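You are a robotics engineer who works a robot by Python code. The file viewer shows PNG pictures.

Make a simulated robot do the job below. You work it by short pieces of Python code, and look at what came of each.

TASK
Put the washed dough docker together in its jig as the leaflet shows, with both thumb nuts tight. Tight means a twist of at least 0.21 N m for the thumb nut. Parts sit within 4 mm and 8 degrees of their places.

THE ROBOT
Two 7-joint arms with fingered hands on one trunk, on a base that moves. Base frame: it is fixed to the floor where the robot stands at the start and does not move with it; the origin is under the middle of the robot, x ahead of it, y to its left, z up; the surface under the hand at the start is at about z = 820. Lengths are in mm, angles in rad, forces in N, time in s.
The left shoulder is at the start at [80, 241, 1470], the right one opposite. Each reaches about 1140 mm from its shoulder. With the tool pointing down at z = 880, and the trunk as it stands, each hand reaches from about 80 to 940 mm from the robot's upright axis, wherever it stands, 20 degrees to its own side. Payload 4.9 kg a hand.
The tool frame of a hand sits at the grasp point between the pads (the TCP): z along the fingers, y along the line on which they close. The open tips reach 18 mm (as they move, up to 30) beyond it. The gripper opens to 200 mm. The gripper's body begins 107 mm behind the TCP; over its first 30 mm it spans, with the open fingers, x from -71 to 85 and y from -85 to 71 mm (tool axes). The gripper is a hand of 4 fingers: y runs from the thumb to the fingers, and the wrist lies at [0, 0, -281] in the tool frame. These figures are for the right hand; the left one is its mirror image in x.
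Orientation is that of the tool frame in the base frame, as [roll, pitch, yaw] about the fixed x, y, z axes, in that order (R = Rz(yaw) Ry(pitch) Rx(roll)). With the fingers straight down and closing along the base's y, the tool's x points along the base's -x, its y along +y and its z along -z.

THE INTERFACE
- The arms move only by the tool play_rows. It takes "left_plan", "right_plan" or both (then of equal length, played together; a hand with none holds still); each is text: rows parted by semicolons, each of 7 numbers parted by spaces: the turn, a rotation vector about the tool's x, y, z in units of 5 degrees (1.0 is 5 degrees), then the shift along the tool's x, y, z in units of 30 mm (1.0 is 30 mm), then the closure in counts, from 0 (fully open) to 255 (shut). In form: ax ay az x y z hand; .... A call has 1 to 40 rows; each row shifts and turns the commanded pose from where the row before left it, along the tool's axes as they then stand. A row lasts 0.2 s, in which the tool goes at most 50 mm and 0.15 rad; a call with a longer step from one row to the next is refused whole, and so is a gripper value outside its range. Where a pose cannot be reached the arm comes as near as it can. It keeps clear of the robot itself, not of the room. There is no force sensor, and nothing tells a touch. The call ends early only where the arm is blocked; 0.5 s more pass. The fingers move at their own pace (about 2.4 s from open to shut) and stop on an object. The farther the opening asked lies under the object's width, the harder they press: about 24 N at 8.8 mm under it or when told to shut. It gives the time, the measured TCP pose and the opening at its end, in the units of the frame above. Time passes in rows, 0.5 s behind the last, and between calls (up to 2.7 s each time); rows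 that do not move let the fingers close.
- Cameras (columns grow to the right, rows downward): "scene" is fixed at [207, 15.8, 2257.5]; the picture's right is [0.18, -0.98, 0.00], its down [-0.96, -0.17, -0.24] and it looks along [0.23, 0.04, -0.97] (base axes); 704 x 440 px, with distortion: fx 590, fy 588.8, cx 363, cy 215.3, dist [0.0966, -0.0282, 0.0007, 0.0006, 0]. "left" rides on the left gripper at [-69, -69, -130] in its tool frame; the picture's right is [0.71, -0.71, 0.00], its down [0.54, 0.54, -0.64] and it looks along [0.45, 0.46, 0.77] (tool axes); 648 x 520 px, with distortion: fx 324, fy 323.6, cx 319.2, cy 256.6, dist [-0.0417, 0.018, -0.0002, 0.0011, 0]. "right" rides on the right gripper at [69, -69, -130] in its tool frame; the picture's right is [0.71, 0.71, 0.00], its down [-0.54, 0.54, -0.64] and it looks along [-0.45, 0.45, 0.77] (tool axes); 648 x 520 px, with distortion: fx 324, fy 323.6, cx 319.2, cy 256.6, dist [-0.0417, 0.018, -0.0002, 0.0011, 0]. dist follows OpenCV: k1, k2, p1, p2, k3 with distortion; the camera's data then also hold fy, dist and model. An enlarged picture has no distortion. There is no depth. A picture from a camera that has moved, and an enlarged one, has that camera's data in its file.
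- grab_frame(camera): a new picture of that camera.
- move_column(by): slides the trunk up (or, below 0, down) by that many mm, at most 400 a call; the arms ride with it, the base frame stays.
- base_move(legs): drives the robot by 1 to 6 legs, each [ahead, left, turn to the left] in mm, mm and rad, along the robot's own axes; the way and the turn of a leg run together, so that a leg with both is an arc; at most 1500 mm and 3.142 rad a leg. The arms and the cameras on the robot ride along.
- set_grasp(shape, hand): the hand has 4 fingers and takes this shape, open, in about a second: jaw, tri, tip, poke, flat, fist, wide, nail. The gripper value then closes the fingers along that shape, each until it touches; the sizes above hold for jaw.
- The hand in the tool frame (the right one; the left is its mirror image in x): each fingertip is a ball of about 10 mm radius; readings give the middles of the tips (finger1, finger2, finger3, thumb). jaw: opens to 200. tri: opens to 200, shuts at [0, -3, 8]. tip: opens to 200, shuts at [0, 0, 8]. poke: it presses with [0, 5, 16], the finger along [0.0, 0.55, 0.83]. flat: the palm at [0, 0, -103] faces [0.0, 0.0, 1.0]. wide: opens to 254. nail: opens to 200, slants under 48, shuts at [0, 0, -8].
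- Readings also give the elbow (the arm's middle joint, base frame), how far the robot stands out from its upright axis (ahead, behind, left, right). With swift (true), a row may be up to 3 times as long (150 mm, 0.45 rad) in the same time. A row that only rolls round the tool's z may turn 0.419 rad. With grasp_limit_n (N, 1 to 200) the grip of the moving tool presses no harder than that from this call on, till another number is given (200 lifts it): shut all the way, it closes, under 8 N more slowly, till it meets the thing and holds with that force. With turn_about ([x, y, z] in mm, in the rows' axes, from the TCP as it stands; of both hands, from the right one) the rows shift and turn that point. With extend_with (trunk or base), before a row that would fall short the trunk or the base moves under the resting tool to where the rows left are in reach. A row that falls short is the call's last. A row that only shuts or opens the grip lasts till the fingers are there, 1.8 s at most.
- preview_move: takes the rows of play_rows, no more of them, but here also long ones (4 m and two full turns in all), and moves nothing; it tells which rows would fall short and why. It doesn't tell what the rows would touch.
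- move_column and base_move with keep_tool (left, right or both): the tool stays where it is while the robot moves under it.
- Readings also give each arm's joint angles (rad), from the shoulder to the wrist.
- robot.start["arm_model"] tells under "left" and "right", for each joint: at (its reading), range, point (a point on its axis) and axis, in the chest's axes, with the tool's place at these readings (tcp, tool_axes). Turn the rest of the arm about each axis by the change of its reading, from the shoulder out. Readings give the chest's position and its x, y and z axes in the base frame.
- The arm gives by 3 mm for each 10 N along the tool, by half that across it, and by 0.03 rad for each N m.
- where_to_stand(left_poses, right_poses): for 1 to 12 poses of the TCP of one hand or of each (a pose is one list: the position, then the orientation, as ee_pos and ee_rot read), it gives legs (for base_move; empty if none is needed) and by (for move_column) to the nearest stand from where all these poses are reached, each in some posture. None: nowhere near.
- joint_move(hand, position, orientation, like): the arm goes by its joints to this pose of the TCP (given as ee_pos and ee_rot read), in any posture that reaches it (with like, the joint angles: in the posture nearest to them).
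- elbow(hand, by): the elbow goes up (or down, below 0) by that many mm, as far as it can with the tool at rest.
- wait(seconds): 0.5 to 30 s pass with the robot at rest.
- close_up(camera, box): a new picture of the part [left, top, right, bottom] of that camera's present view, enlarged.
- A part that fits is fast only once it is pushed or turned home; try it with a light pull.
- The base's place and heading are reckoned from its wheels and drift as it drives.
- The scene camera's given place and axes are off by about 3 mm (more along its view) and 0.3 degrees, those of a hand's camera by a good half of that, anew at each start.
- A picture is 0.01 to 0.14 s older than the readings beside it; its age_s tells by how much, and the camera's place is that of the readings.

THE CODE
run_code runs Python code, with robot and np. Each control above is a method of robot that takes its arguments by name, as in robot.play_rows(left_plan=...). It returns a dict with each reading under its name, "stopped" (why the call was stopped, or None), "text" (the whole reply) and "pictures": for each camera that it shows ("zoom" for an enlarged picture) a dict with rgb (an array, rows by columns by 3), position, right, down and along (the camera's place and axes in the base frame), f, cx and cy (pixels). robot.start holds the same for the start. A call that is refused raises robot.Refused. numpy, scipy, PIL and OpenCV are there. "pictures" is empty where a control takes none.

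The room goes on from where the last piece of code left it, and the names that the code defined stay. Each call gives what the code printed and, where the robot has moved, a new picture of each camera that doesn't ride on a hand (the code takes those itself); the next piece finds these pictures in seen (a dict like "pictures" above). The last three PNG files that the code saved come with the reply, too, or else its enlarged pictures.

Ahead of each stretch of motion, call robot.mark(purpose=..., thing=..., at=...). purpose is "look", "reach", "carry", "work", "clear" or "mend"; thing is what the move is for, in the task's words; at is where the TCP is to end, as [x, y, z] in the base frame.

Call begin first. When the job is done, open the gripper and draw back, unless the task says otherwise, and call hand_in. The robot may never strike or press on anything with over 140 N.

Request:
begin()

```text
The code runs in /workdir/runs/start0.
time: 0.0
left_ee_pos: [499.6, 411.6, 1185.2]
left_ee_rot: [-3.14, -0.001, 3.141]
left_finger_gap: 200.1
left_shape: jaw
left_fingertips: [[-109.8, 0.1, 8.3], [0.5, 109.4, 8.1], [109.7, -0.1, 8.3], [0.4, -109.9, 8.1]]
left_joint angles: [-1.749, -1.157, 1.815, 2.25, 1.375, -2.007, 2.332]
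left_elbow: [194.8, 640.9, 1301.3]
right_ee_pos: [655.4, -170.3, 1197.1]
right_ee_rot: [-3.139, 0.0, -3.141]
right_finger_gap: 199.8
right_shape: jaw
right_fingertips: [[109.2, 0.2, 8.3], [-0.6, 108.7, 7.8], [-109.1, 0.1, 7.8], [0.0, -109.5, 8.3]]
right_joint angles: [0.696, 1.182, -1.208, 1.883, 1.274, -2.014, -0.525]
right_elbow: [425.3, -479.0, 1313.2]
trunk travel left (down, up): [-488.0, 352.0]
robot x, y, heading: [-0.1, -1.3, -0.001]
stands out: [776.0, 300.0, 735.0, 568.0]
chest position: [5.3, 1.6, 1469.3]
chest axes: [[1.0, 0.0, -0.0041], [0.0, 1.0, -0.001], [0.0041, 0.001, 1.0]]
at 0 s; pictures: scene
```

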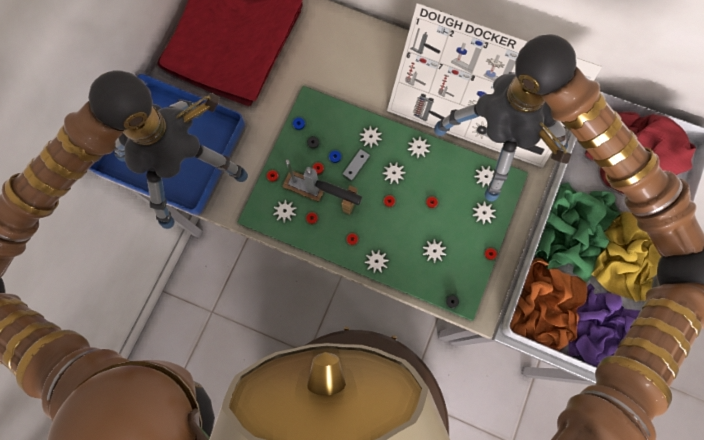

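```python
from PIL import Image
import json
def save(p,name):
    Image.fromarray(np.asarray(p['rgb']).astype(np.uint8)).save(name)
print(robot.start.keys())
print(robot.start['arm_model'])
r=robot.close_up(camera='scene',box=[380,0,610,170]); save(r['pictures']['zoom'],'leaf.png')
print({k:v for k,v in r['pictures']['zoom'].items() if k!='rgb'}, r['pictures']['zoom']['rgb'].shape)
r=robot.grab_frame(camera='right'); save(r['pictures']['right'],'r.png'); R0=r['pictures']['right']
print({k:v for k,v in r['pictures']['right'].items() if k!='rgb'})
r=robot.grab_frame(camera='left'); save(r['pictures']['left'],'l.png'); L0=r['pictures']['left']
print({k:v for k,v in r['pictures']['left'].items() if k!='rgb'})
```

```text
dict_keys(['stopped', 'text', 'time', 'left_ee_pos', 'left_ee_rot', 'left_finger_gap', 'left_shape', 'left_fingertips', 'left_joint angles', 'left_elbow', 'right_ee_pos', 'right_ee_rot', 'right_finger_gap', 'right_shape', 'right_fingertips', 'right_joint angles', 'right_elbow', 'trunk travel left (down, up)', 'robot x, y, heading', 'stands out', 'chest position', 'chest axes', 'pictures', 'arm_model'])
{'left': {'at': [-1.74882, -1.15785, 1.81549, 2.24938, 1.37584, -2.00713, 2.33193], 'range': [[-1.8675, 1.8675], [-1.15192, 2.16421], [-2.56563, 2.56563], [0.03491, 2.56563], [-2.86234, 2.86234], [-2.00713, 2.00713], [-3.00197, 3.00197]], 'point': [[73.6, 239.4, 111.0], [74.0, 239.5, 0.7], [96.0, 360.5, -53.0], [187.4, 639.7, -168.8], [304.3, 584.1, -119.4], [487.6, 408.6, 0.3], [488.1, 408.6, -69.7]], 'axis': [[-0.0041, -0.001, 1.0], [-0.9842, 0.177, -0.0038], [-0.1638, -0.9018, 0.3998], [0.1731, -0.4253, -0.8884], [-0.6532, 0.6255, -0.4267], [-0.6896, -0.7241, -0.0057], [-0.0072, -0.001, 1.0]], 'slides': [False, False, False, False, False, False, False], 'tcp':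 [489.6, 408.9, -280.4], 'tool_axes': [[-1.0, -0.0001, -0.0072], [-0.0001, 1.0, 0.001], [0.0072, 0.001, -1.0]]}, 'right': {'at': [0.69586, 1.18089, -1.20742, 1.88251, 1.27479, -2.01411, -0.52482], 'range': [[-1.8675, 1.8675], [-1.15192, 2.16421], [-2.56563, 2.56563], [0.03491, 2.56563], [-2.86234, 2.86234], [-2.00713, 2.00713], [-3.00197, 3.00197]], 'point': [[73.6, -242.5, 110.5], [74.0, -242.4, 0.2], [169.5, -321.9, -50.5], [421.2, -481.2, -155.0], [517.5, -393.3, -108.5], [643.7, -173.9, 12.7], [644.2, -173.8, -57.3]], 'axis': [[0.0041, 0.001, -1.0], [-0.641, -0.7675, -0.0034], [0.7115, -0.5926, -0.3778], [0.0413, -0.5014, 0.8642], [0.4495, 0.7818, 0.4321], [0.8656, -0.5008, 0.0057], [0.0067, 0.0002, -1.0]], 'slides': [False, False, False, False, False, False, False], 'tcp': [645.6, -173.8, -268.0], 'tool_axes': [[-1.0, -0.0003, -0.0067], [-0.0003, 1.0, 0.0002], [0.0067, 0.0002, -1.0]]}}
{'position': array([ 207. ,   15.8, 2257.5]), 'right': array([ 0.1756, -0.9845,  0.    ]), 'down': array([-0.9567, -0.1706, -0.2358]), 'along': array([ 0.2321,  0.0414, -0.9718]), 'f': 1545.8, 'cx': 11.7, 'cy': 558.7, 'age_s': 0.118} (442, 704, 3)
{'position': array([ 587.2, -238.7, 1326.9]), 'right': array([-7.065e-01,  7.077e-01,  1.000e-04]), 'down': array([0.5432, 0.5422, 0.6412]), 'along': array([ 0.4537,  0.453 , -0.7674]), 'f': 324.0, 'cx': 319.2, 'cy': 256.6, 'fy': 323.6, 'dist': array([-0.0417,  0.018 , -0.0002,  0.0011,  0.    ]), 'model': 'radial', 'age_s': 0.036}
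{'position': array([ 568.7,  342.6, 1313.4]), 'right': array([-0.7079, -0.7064,  0.0014]), 'down': array([-0.5404,  0.5429,  0.6428]), 'along': array([-0.4548,  0.4542, -0.7661]), 'f': 324.0, 'cx': 319.2, 'cy': 256.6, 'fy': 323.6, 'dist': array([-0.0417,  0.018 , -0.0002,  0.0011,  0.    ]), 'model': 'radial', 'age_s': 0.035}
at 0 s; pictures: leaf.png, r.png, l.png
```

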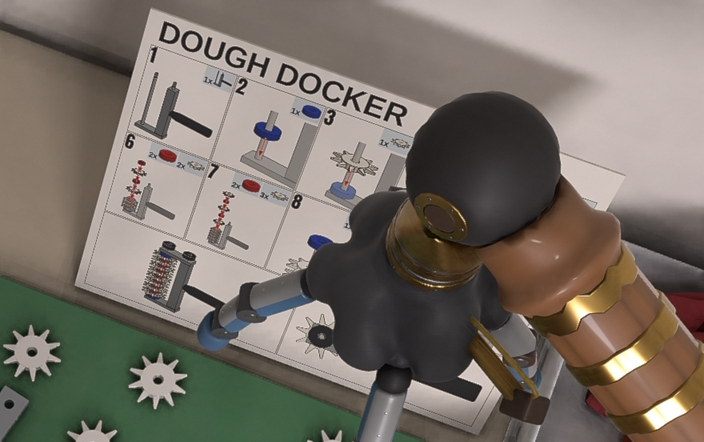

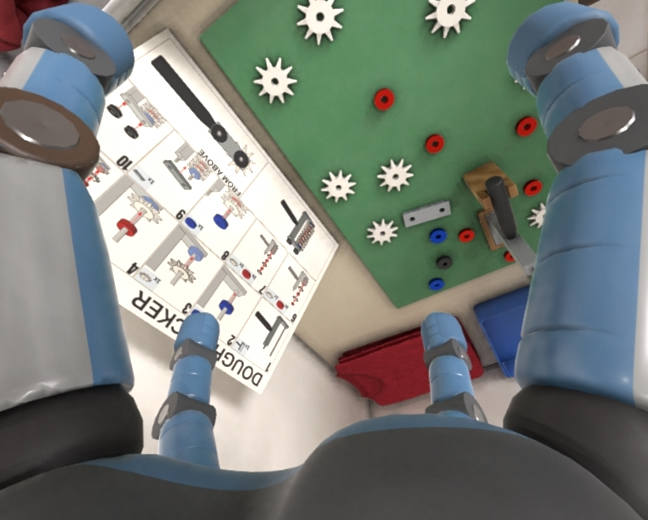

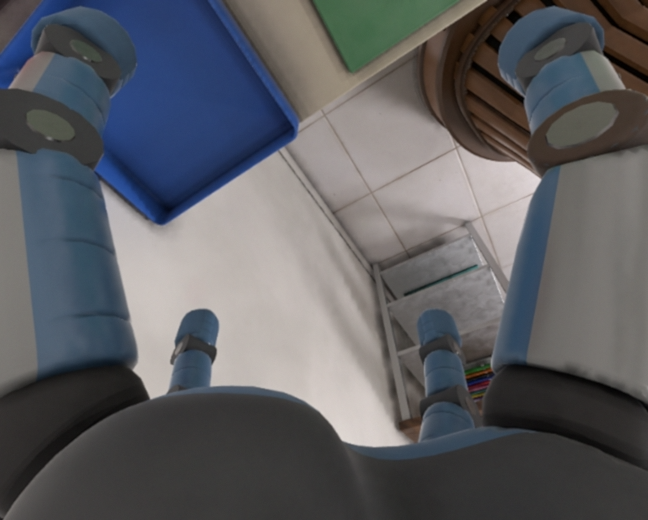

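```python
def zoom(cam,box,name=None,rot=0):
    p=robot.close_up(camera=cam,box=list(box))['pictures']['zoom']
    if name:
        im=Image.fromarray(np.asarray(p['rgb']).astype(np.uint8))
        if rot: im=im.rotate(rot,expand=True,resample=Image.BICUBIC)
        im.save(name)
    return p
a=zoom('right',[80,130,230,280],'a.png',140)
b=zoom('right',[170,170,340,340],'b.png',140)
c=zoom('right',[90,30,270,200],'c.png',140)
```

```text
at 0 s; pictures: a.png, b.png, c.png
```

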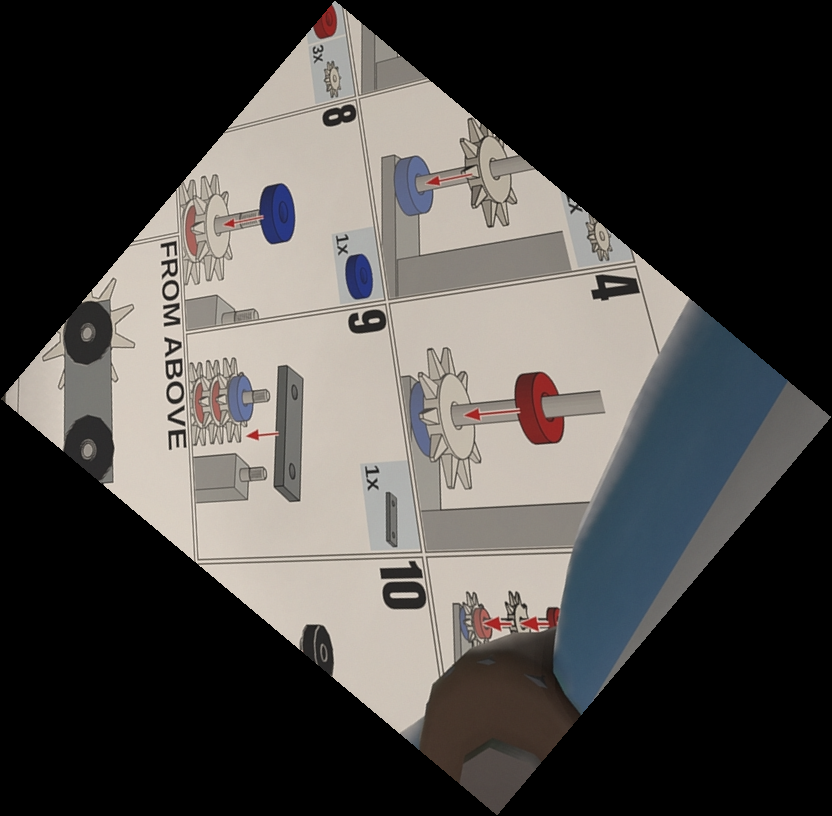

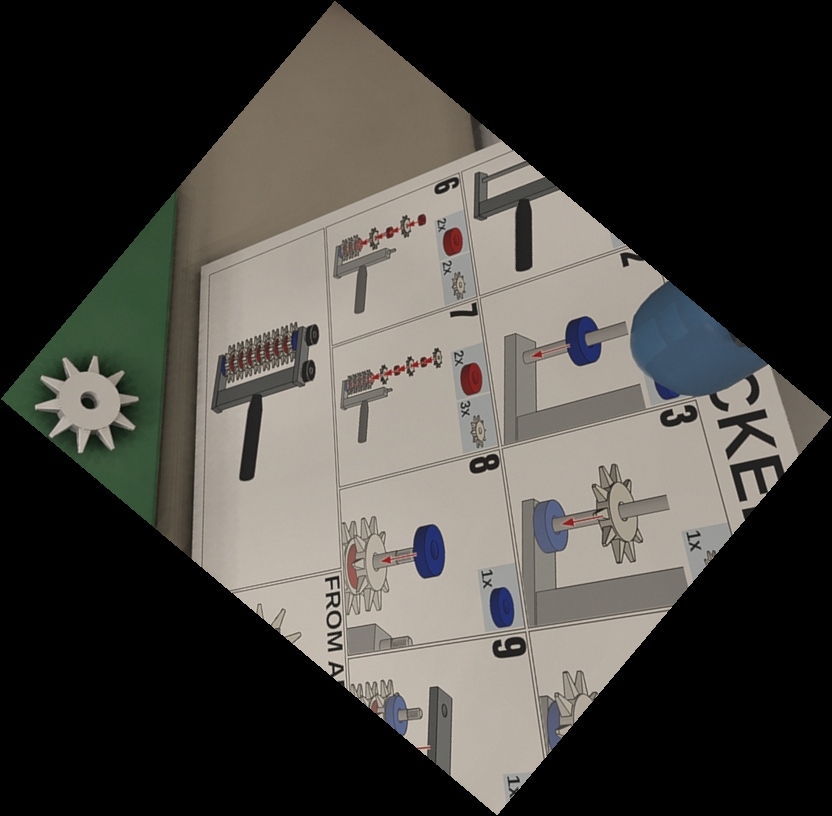

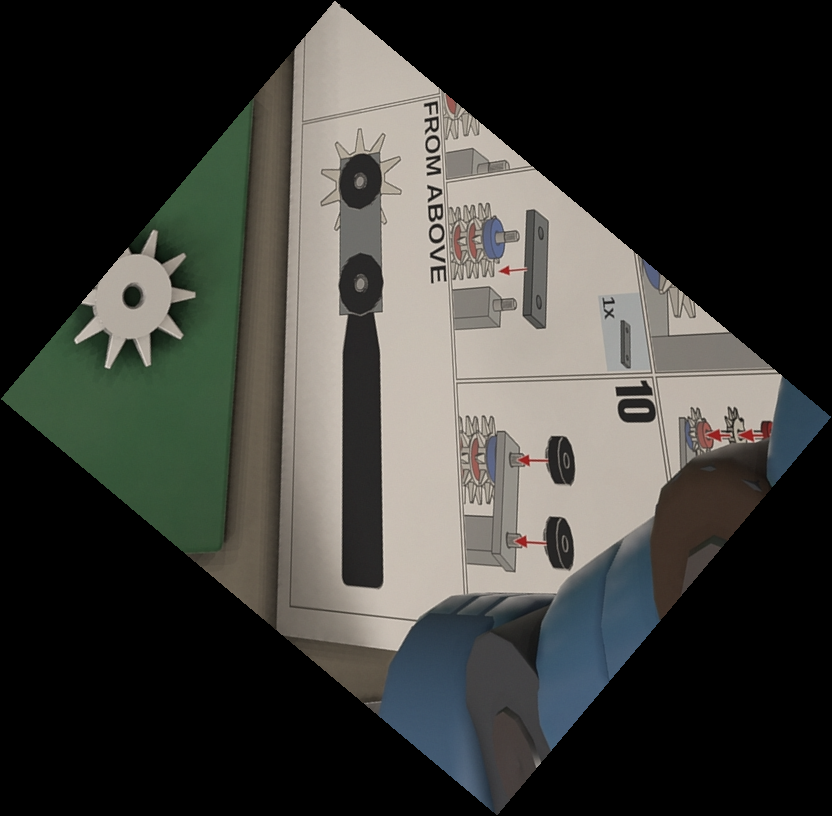

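```python
a=zoom('scene',[255,140,375,230],'a.png')
b=zoom('scene',[230,80,540,330],'b.png')
c=zoom('right',[440,160,560,290],'c.png')
for p in (a,b,c): print({k:v for k,v in p.items() if k!='rgb'}, p['rgb'].shape)
```

```text
{'position': array([ 207. ,   15.8, 2257.5]), 'right': array([ 0.1756, -0.9845,  0.    ]), 'down': array([-0.9567, -0.1706, -0.2358]), 'along': array([ 0.2321,  0.0414, -0.9718]), 'f': 2893.0, 'cx': 586.6, 'cy': 369.3, 'age_s': 0.118} (442, 704, 3)
{'position': array([ 207. ,   15.8, 2257.5]), 'right': array([ 0.1756, -0.9845,  0.    ]), 'down': array([-0.9567, -0.1706, -0.2358]), 'along': array([ 0.2321,  0.0414, -0.9718]), 'f': 1044.7, 'cx': 313.8, 'cy': 238.9, 'age_s': 0.118} (442, 704, 3)
{'position': array([ 587.2, -238.7, 1326.9]), 'right': array([-7.065e-01,  7.077e-01,  1.000e-04]), 'down': array([0.5432, 0.5422, 0.6412]), 'along': array([ 0.4537,  0.453 , -0.7674]), 'f': 1271.1, 'cx': -394.7, 'cy': 386.1, 'age_s': 0.036} (520, 648, 3)
at 0 s; pictures: a.png, b.png, c.png
```

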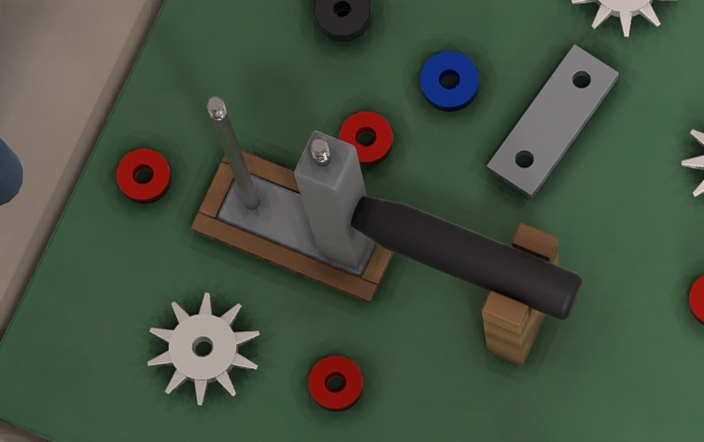

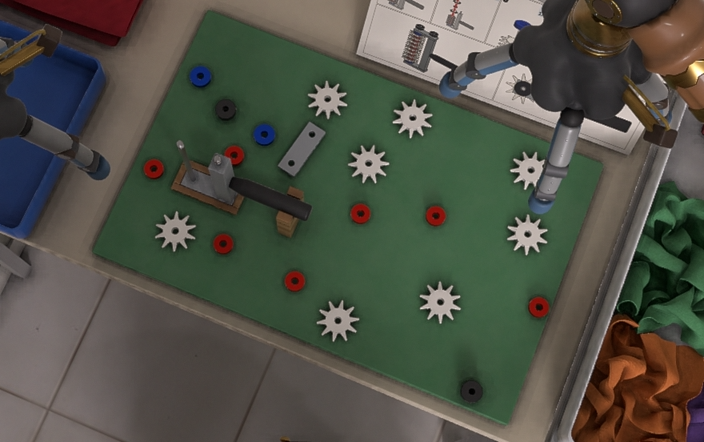

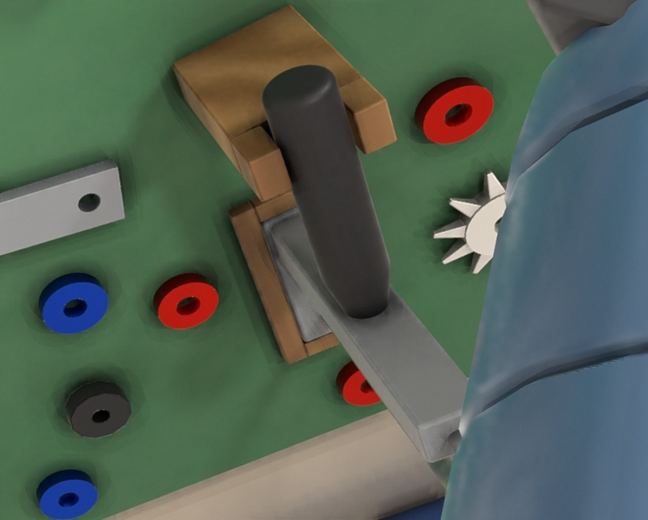

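```python
import cv2
from scipy.spatial.transform import Rotation as Rot
np.set_printoptions(precision=2,suppress=True,linewidth=160)
def ray(p,u,v):
    fx=p['f']; fy=p.get('fy',fx)
    if 'dist' in p:
        K=np.array([[fx,0,p['cx']],[0,fy,p['cy']],[0,0,1.]])
        x,y=cv2.undistortPoints(np.array([[[u,v]]],float),K,np.array(p['dist'],float))[0,0]
    else:
        x=(u-p['cx'])/fx; y=(v-p['cy'])/fy
    d=x*np.array(p['right'])+y*np.array(p['down'])+np.array(p['along'])
    return np.array(p['position'],float), d/np.linalg.norm(d)
def onz(p,u,v,z):
    o,d=ray(p,u,v); return o+d*(z-o[2])/d[2]
def proj(p,X):
    X=np.asarray(X,float)-np.array(p['position'])
    M=np.array([p['right'],p['down'],p['along']])
    c=X@M.T
    x=c[...,0]/c[...,2]; y=c[...,1]/c[...,2]
    if 'dist' in p:
        k1,k2,p1,p2,k3=p['dist']; r2=x*x+y*y
        s=1+k1*r2+k2*r2**2+k3*r2**3
        x,y=x*s+2*p1*x*y+p2*(r2+2*x*x), y*s+p1*(r2+2*y*y)+2*p2*x*y
    return np.stack([x*p['f']+p['cx'], y*p.get('fy',p['f'])+p['cy']],-1)
def tri(*rays):
    A=np.zeros((3,3));b=np.zeros(3)
    for o,d in rays:
        M=np.eye(3)-np.outer(d,d);A+=M;b+=M@o
    X=np.linalg.solve(A,b)
    return X,[float(np.linalg.norm(np.cross(X-o,d))) for o,d in rays]
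for n,(s,r_) in dict(blue=((449,78),(73,307)),red=((366,137),(185,305)),nut=((342,8),(100,415)),ph=((524,158),(89,202)),red2=((335,381),(457,114))).items():
    print(n,tri(ray(a,*s),ray(c,*r_)))
S0=robot.grab_frame(camera='scene')['pictures']['scene']
Z1=zoom('scene',[275,150,335,195],'a.png')
Z2=zoom('right',[380,170,470,260],'b.png')
Z3=zoom('right',[290,0,400,110],'c.png')
for p in (Z1,Z2,Z3): print({k:v for k,v in p.items() if k!='rgb'}, p['rgb'].shape)
```

```text
blue (array([685.12, 173.39, 838.02]), [1.0725903423751937, 1.072590342375322])
red (array([646.37, 209.45, 838.56]), [0.6954548165134911, 0.6954548165135456])
nut (array([710.04, 234.1 , 846.88]), [0.9707566219790625, 0.9707566219789125])
ph (array([648.72, 127.11, 838.98]), [1.3592591978242499, 1.3592591978242035])
red2 (array([515.58, 199.04, 840.06]), [1.8661193110996155, 1.866119311099576])
{'position': array([ 207. ,   15.8, 2257.5]), 'right': array([ 0.18, -0.98,  0.  ]), 'down': array([-0.96, -0.17, -0.24]), 'along': array([ 0.23,  0.04, -0.97]), 'f': 5780.7, 'cx': 919.2, 'cy': 640.5, 'age_s': 0.118} (442, 704, 3)
{'position': array([ 587.2, -238.7, 1326.9]), 'right': array([-0.71,  0.71,  0.  ]), 'down': array([0.54, 0.54, 0.64]), 'along': array([ 0.45,  0.45, -0.77]), 'f': 1850.1, 'cx': -284.2, 'cy': 499.9, 'age_s': 0.036} (520, 648, 3)
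{'position': array([ 587.2, -238.7, 1326.9]), 'right': array([-0.71,  0.71,  0.  ]), 'down': array([0.54, 0.54, 0.64]), 'along': array([ 0.45,  0.45, -0.77]), 'f': 1475.2, 'cx': 205.3, 'cy': 1193.0, 'age_s': 0.036} (520, 648, 3)
at 0 s; pictures: a.png, b.png, c.png
```

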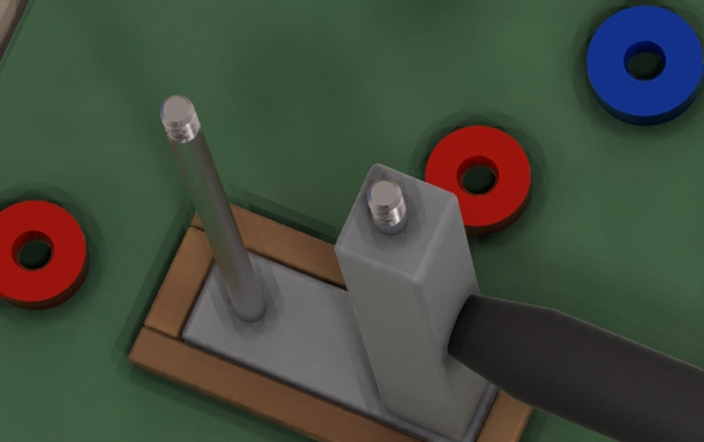

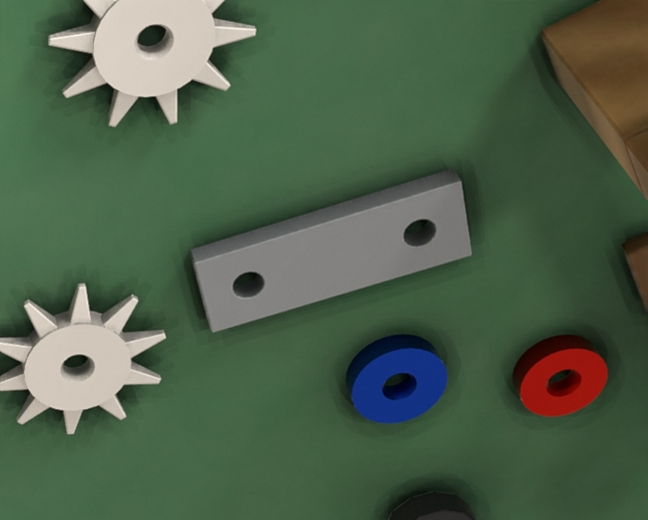

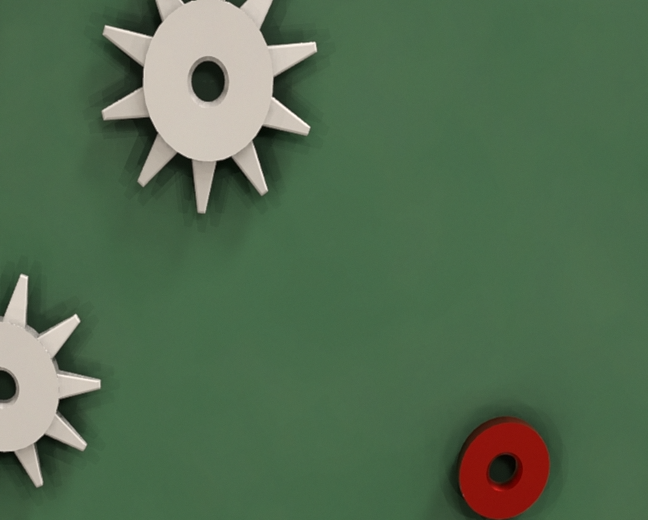

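```python
def vert(p,base_uv,top_uv,zb):
    B=onz(p,*base_uv,zb); o,d=ray(p,*top_uv)
    X,e=tri((o,d),(B,np.array([0,0,1.])))
    return B,X,e
print('axle',vert(Z1,(250,306),(177,108),838))
# post corners
print('post corner', vert(Z1,(455,437),(418,281),838))
# all parts, zoomed 6x in scene
P0=dict(w1=(370,135),w2=(420,146),w3=(394,173),w4=(484,175),w5=(484,212),w6=(434,250),w7=(376,261),w8=(284,210),
 r1=(272,175),r2=(318,168),r3=(312,218),r4=(352,239),r5=(389,201),r6=(432,202),r7=(491,254),b1=(298,123),b2=(335,157),n1=(313,142),n2=(452,300),pl=(356,164))
ZS={}
tiles=[]
for k,(u,v) in P0.items():
    p=zoom('scene',[u-56,v-35,u+56,v+35]); ZS[k]=p
    im=np.ascontiguousarray(p['rgb'][221-110:221+110,352-110:352+110]).astype(np.uint8)
    cv2.putText(im,k,(3,15),0,0.6,(255,255,0),1); tiles.append(im)
Image.fromarray(np.vstack([np.hstack(tiles[i:i+5]) for i in range(0,20,5)])).save('a.png')
for k,(u,v) in P0.items(): print(k,onz(S0,u,v,838))
```

```text
axle (array([602.75, 260.6 , 838.  ]), array([602.94, 260.3 , 993.24]), [0.35225680205741605, 0.35225680205738646])
post corner (array([577.79, 202.11, 838.  ]), array([578.19, 201.31, 970.59]), [0.90278656902368, 0.902786569023724])
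w1 [757.54  95.83 838.  ]
w2 [750.38 -34.5  838.  ]
w3 [667.85  18.72 838.  ]
w4 [ 701.83 -203.92  838.  ]
w5 [ 606.79 -216.29  838.  ]
w6 [ 490.6 -109.3  838. ]
w7 [438.93  25.12 838.  ]
w8 [525.   271.34 838.  ]
r1 [608.66 319.61 838.  ]
r2 [647.22 209.63 838.  ]
r3 [517.13 199.16 838.  ]
r4 [482.32  92.3  838.  ]
r5 [593.54  18.99 838.  ]
r6 [609.72 -86.58 838.  ]
r7 [ 505.32 -246.19  838.  ]
b1 [757.13 283.33 838.  ]
b2 [683.55 172.89 838.  ]
n1 [713.25 235.52 838.  ]
n2 [ 378.5  -168.91  838.  ]
pl [674.55 117.17 838.  ]
at 0 s; pictures: a.png
```

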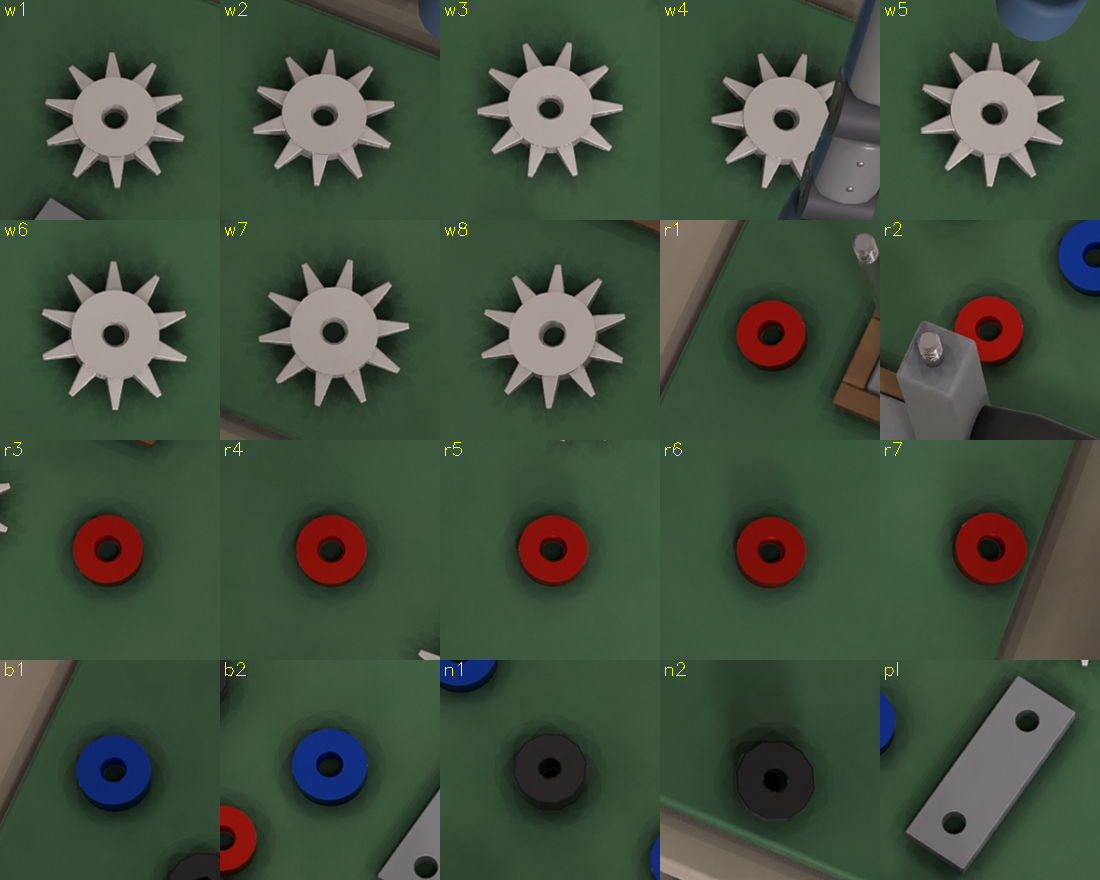

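```python
ZR={};tiles=[]
for k in ['w1','w2','w3','w4','w5','w6','r2','r3','r4','r5','r6','b1','b2','n1','pl']:
    X=onz(S0,*P0[k],838); u,v=proj(R0,X)
    box=np.array([u-54,v-43,u+54,v+43]); 
    box[[0,2]]-=min(0,box[0]); box[[1,3]]-=min(0,box[1])
    p=zoom('right',[int(round(t)) for t in box]); ZR[k]=p
    uu,vv=proj(p,X); 
    im=np.asarray(p['rgb']).astype(np.uint8)
    im=cv2.getRectSubPix(im,(300,300),(float(round(uu))+.5,float(round(vv))+.5))
    cv2.putText(im,k,(3,15),0,0.6,(255,255,0),1); tiles.append(im)
Image.fromarray(np.vstack([np.hstack(tiles[i:i+5]) for i in range(0,15,5)])).save('a.png')
```

```text
at 0 s; pictures: a.png
```

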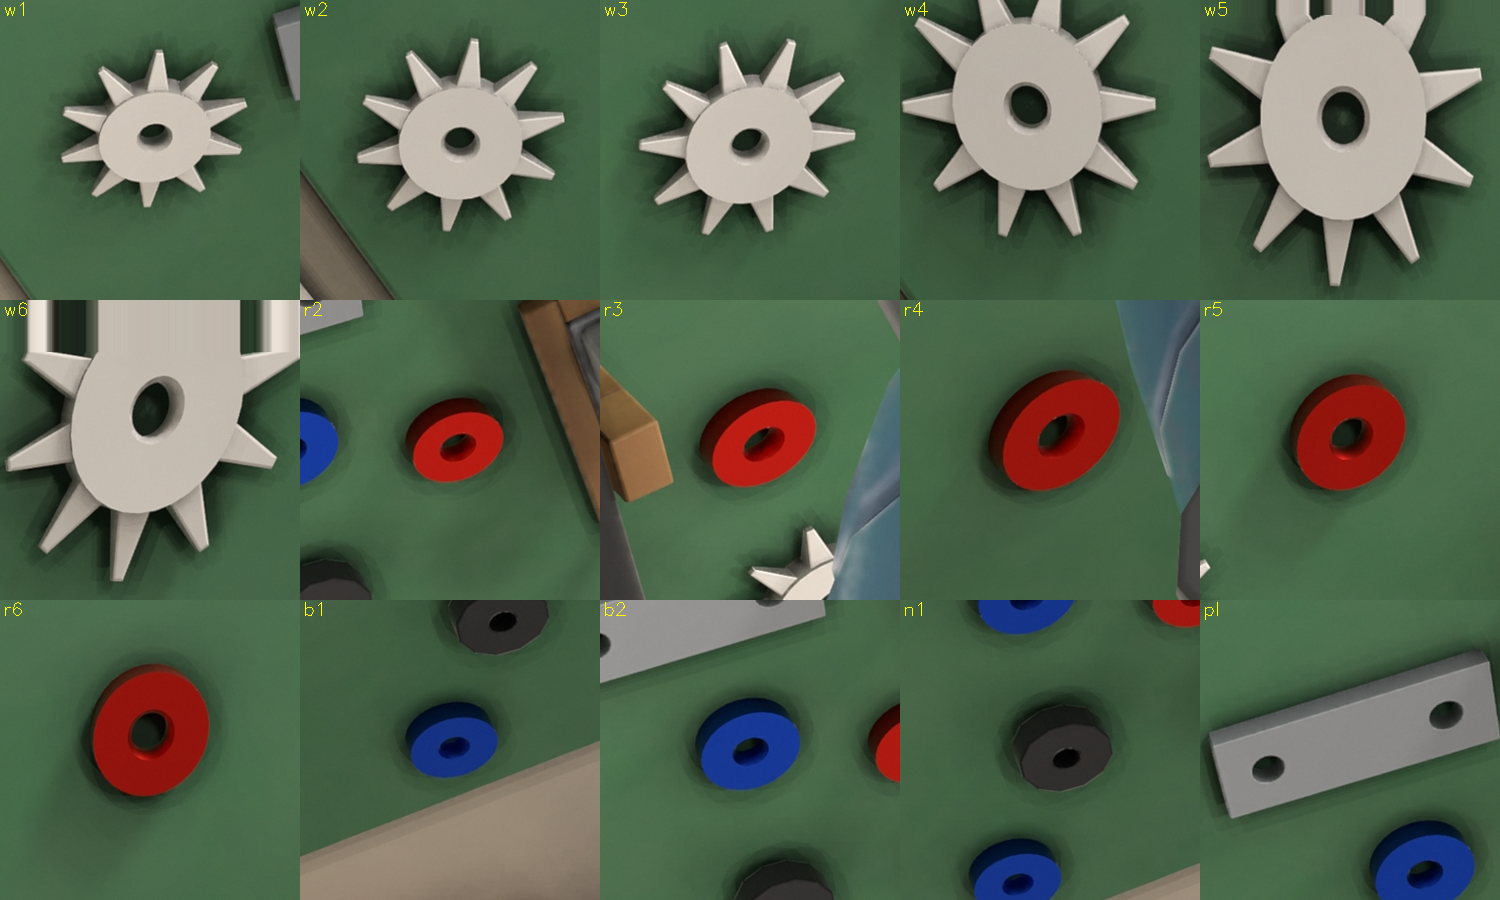

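```python
from scipy.optimize import least_squares, minimize
from scipy.ndimage import map_coordinates, gaussian_filter
def topview(p,c,z,half=35,s=8):
    n=int(2*half*s); g=(np.arange(n)-(n-1)/2)/s
    # up = +x, left = +y
    X=np.stack([c[0]-g[:,None]+0*g[None,:], c[1]-g[None,:]+0*g[:,None], np.full((n,n),z)],-1)
    uv=proj(p,X).astype(np.float32)
    return cv2.remap(np.asarray(p['rgb']).astype(np.uint8),uv[...,0],uv[...,1],cv2.INTER_CUBIC)
def samp(p,X,sig=0.8):
    key='_g%.1f'%sig
    if key not in p: p[key]=[gaussian_filter(np.asarray(p['rgb'])[...,i].astype(float),sig) for i in range(3)]
    uv=proj(p,X)
    return np.stack([map_coordinates(g,[uv[...,1],uv[...,0]],order=1,mode='constant',cval=np.nan) for g in p[key]],-1)
def edge_pts(p,c,z,r,angs,w=1.5,chan=None,step=0.05):
    rr=np.arange(r-w,r+w,step)
    X=np.stack([c[0]+np.cos(angs)[:,None]*rr, c[1]+np.sin(angs)[:,None]*rr, np.full((len(angs),len(rr)),z)],-1)
    I=samp(p,X)
    G=np.gradient(I,axis=1)
    G=np.linalg.norm(G,axis=-1) if chan is None else G@np.array(chan,float)
    G=np.nan_to_num(G); G=gaussian_filter(G,(0,3))
    j=G.argmax(1); ok=(j>1)&(j<len(rr)-2)
    return X[np.arange(len(angs)),j][ok][:,:2], G.max(1)[ok]
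def fitc(pts,c,r,fixr=False,fs=0.15):
    if fixr:
        s=least_squares(lambda q:np.linalg.norm(pts-q,axis=1)-r,np.array(c[:2],float),loss='cauchy',f_scale=fs); return s.x,r,np.median(abs(s.fun))
    s=least_squares(lambda q:np.linalg.norm(pts-q[:2],axis=1)-q[2],np.r_[c[:2],r],loss='cauchy',f_scale=fs); return s.x[:2],s.x[2],np.median(abs(s.fun))
def topcircle(p,c,z,r,chan=None,fixr=False,ws=(3,1.5,0.8),angs=None):
    c=np.array(c[:2],float)
    if angs is None: angs=np.linspace(0,2*np.pi,120,endpoint=False)
    for w in ws:
        pts,g=edge_pts(p,c,z,r,angs,w,chan); c,r,e=fitc(pts,c,r,fixr)
    return c,r,e
res={}
for k in ['r2','r3','r4','r5','r6','b1','b2']:
    out=[]
    for p in (ZS[k],ZR[k]):
        X=onz(S0,*P0[k],838)
        ch=(-1,0,0) if k[0]=='r' else (0,0,-1)
        c,r,e=topcircle(p,X,838,13.5 if k[0]=='r' else 15,ch)
        out.append((c,r,e))
    rays=[(np.array(p['position']),(np.r_[o[0],838]-p['position'])/np.linalg.norm(np.r_[o[0],838]-p['position'])) for p,o in zip((ZS[k],ZR[k]),out)]
    res[k]=out
    print(k,out,tri(*rays))
t=[topview(ZR[k],res[k][1][0],838,20,10) for k in ['r2','r3','b2']]+[topview(ZR['n1'],(711,235),846,20,10)]
t2=[topview(ZR[k],onz(S0,*P0[k],838),838,33.34,6) for k in ['w1','w2','w3','w4']]
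Image.fromarray(np.vstack([np.hstack(t),np.hstack(t2)])).save('a.png')
```

```text
r2 [(array([647.64, 210.06]), np.float64(13.599288999282141), np.float64(0.04711596468757051)), (array([645.07, 210.96]), np.float64(13.780623030058583), np.float64(0.04722514655876342))] (array([645.84, 209.47, 840.24]), [1.0847113810297682, 1.0847113810295885])
r3 [(array([517.47, 199.98]), np.float64(13.62911038154077), np.float64(0.04669004527944853)), (array([513.57, 200.34]), np.float64(13.749517860372853), np.float64(0.002692193007266752))] (array([515.35, 198.89, 840.78]), [1.629190639678945, 1.6291906396789484])
r4 [(array([482.83,  91.97]), np.float64(13.620870056871789), np.float64(0.04645472158584507)), (array([478.8,  91. ]), np.float64(13.724229125076523), np.float64(0.003636257785082364))] (array([480.77,  90.79, 840.22]), [1.9108458433659434, 1.910845843365953])
r5 [(array([594.31,  18.17]), np.float64(13.625220895446997), np.float64(0.04663096065650674)), (array([591.69,  16.88]), np.float64(13.73723310384195), np.float64(0.005215290829061026))] (array([592.92,  17.54, 838.26]), [1.4162216170191382, 1.416221617019232])
r6 [(array([609.65, -86.62]), np.float64(13.636760299744953), np.float64(0.04881205729236626)), (array([607.43, -88.94]), np.float64(13.724778590821927), np.float64(0.0019854934044465367))] (array([608.78, -87.53, 836.32]), [1.5314457876707082, 1.5314457876704402])
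b1 [(array([757.32, 281.81]), np.float64(15.087528338554133), np.float64(0.04856460776864058)), (array([755.67, 283.91]), np.float64(15.314373572466634), np.float64(0.050103865789988156))] (array([755.45, 281.2 , 840.83]), [0.7192651056877061, 0.719265105687636])
b2 [(array([685.75, 173.48]), np.float64(15.105459983725906), np.float64(0.04760298955366693)), (array([683.72, 174.17]), np.float64(15.270914205196162), np.float64(0.04759195174428754))] (array([684.25, 173.1 , 839.75]), [0.8801813399071758, 0.8801813399073078])
at 0 s; pictures: a.png
```

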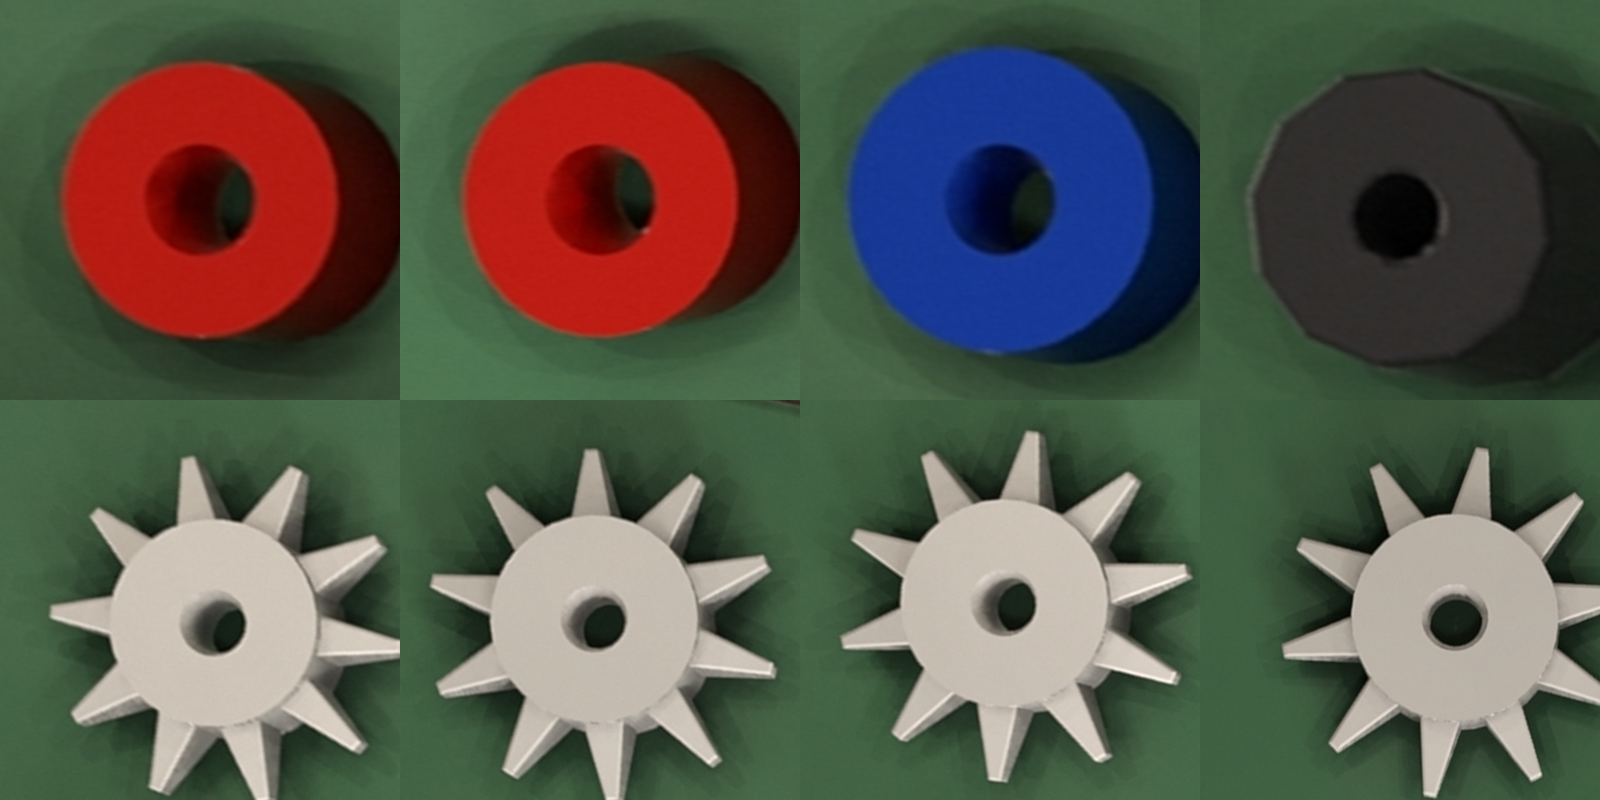

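```python
Ha=zoom('scene',[95,85,265,235],'a.png')
Hb=zoom('scene',[425,50,585,210],'b.png')
Hc=zoom('left',[150,290,260,400],'c.png')
print(robot.start['text'][:1500])
print([m for m in dir(robot) if not m.startswith('_')])
```

```text
time: 0.0
left_ee_pos: [499.6, 411.6, 1185.2]
left_ee_rot: [-3.14, -0.001, 3.141]
left_finger_gap: 200.1
left_shape: jaw
left_fingertips: [[-109.8, 0.1, 8.3], [0.5, 109.4, 8.1], [109.7, -0.1, 8.3], [0.4, -109.9, 8.1]]
left_joint angles: [-1.749, -1.157, 1.815, 2.25, 1.375, -2.007, 2.332]
left_elbow: [194.8, 640.9, 1301.3]
right_ee_pos: [655.4, -170.3, 1197.1]
right_ee_rot: [-3.139, 0.0, -3.141]
right_finger_gap: 199.8
right_shape: jaw
right_fingertips: [[109.2, 0.2, 8.3], [-0.6, 108.7, 7.8], [-109.1, 0.1, 7.8], [0.0, -109.5, 8.3]]
right_joint angles: [0.696, 1.182, -1.208, 1.883, 1.274, -2.014, -0.525]
right_elbow: [425.3, -479.0, 1313.2]
trunk travel left (down, up): [-488.0, 352.0]
robot x, y, heading: [-0.1, -1.3, -0.001]
stands out: [776.0, 300.0, 735.0, 568.0]
chest position: [5.3, 1.6, 1469.3]
chest axes: [[1.0, 0.0, -0.0041], [0.0, 1.0, -0.001], [0.0041, 0.001, 1.0]]
['Refused', 'start']
at 0 s; pictures: a.png, b.png, c.png
```

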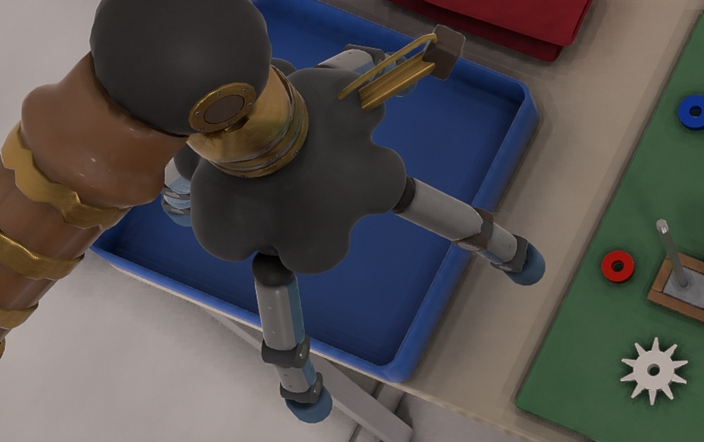

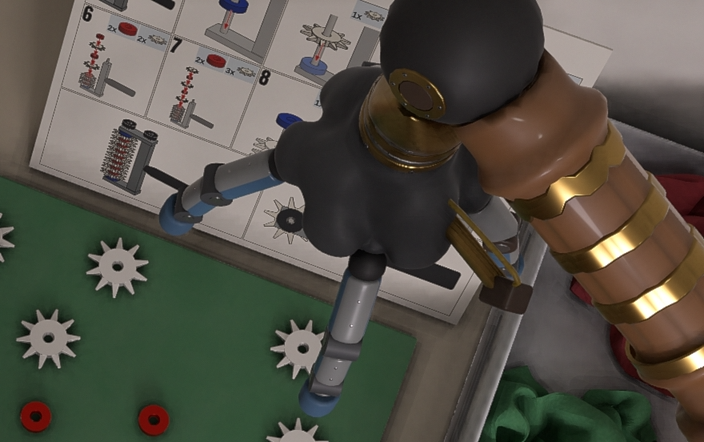

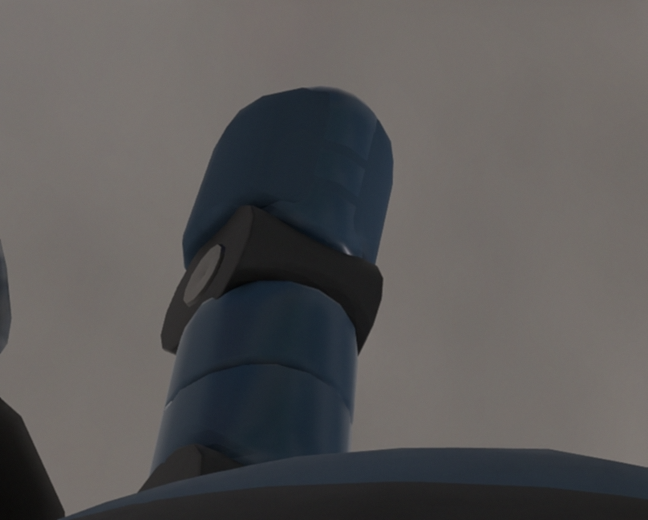

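```python
def grid(im,c,half,s,step=10):
    im=im.copy(); n=im.shape[0]
    for x in np.arange(np.ceil((c[0]-half)/step)*step,c[0]+half,step):
        r=int(round((c[0]-x)*s+(n-1)/2)); cv2.line(im,(0,r),(8,r),(255,255,0),1); cv2.putText(im,'%d'%x,(10,r+4),0,0.35,(255,255,0),1)
    for y in np.arange(np.ceil((c[1]-half)/step)*step,c[1]+half,step):
        r=int(round((c[1]-y)*s+(n-1)/2)); cv2.line(im,(r,0),(r,8),(255,255,0),1); cv2.putText(im,'%d'%y,(r-10,20),0,0.35,(255,255,0),1)
    return im
Image.fromarray(grid(topview(a,(600,195),840,160,3),(600,195),160,3,20)).save('a.png')
print('stud top',onz(Z1,385,194,993),'axle top',onz(Z1,177,108,993))
for uv in [(377,164),(457,195),(418,281),(336,249)]: print('post',onz(Z1,*uv,971))
for uv in [(230,203),(130,358),(184,335),(218,246)]: print('jig',onz(Z1,*uv,840))
for uv in [(582,79),(524,158),(575,44),(619,73),(531,193),(487,165)]: print('plate',onz(a,*uv,840))
for uv in [(582,277),(570,319),(360,197),(351,222)]: print('handle',onz(a,*uv,905))
print('handle end',tri(ray(a,577,297),ray(c,299,85)))
print('support top corner',tri(ray(a,483,308),ray(c,362,152)), tri(ray(a,558,237),ray(c,232,140)))
r=robot.preview_move(left_plan='0 0 3 1 0 0 100; 0 0 3 1 0 0 100')
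print(r)
```

```text
stud top [591.25 208.81 993.  ] axle top [603.2  260.05 993.  ]
post [604.81 215.46 971.  ]
post [600.64 195.58 971.  ]
post [578.48 200.44 971.  ]
post [582.76 220.76 971.  ]
jig [628.36 270.91 840.  ]
jig [583.24 287.62 840.  ]
jig [591.65 275.3  840.  ]
jig [616.49 271.6  840.  ]
plate [697.1  105.63 840.  ]
plate [649.78 127.41 840.  ]
plate [715.3  112.57 840.  ]
plate [703.68  87.37 840.  ]
plate [631.95 120.5  840.  ]
plate [642.74 145.42 840.  ]
handle [574.96  83.7  905.  ]
handle [553.23  85.7  905.  ]
handle [595.8  197.51 905.  ]
handle [582.56 199.36 905.  ]
Traceback (most recent call last):
  File "code9", line 15, in <module>
    print('handle end',tri(ray(a,577,297),ray(c,299,85)))
                                          ~~~^^^^^^^^^^
  File "code4", line 6, in ray
    fx=p['f']; fy=p.get('fy',fx)
       ~^^^^^
IndexError: only integers, slices (`:`), ellipsis (`...`), numpy.newaxis (`None`) and integer or boolean arrays are valid indices
at 0 s; pictures: a.png
```

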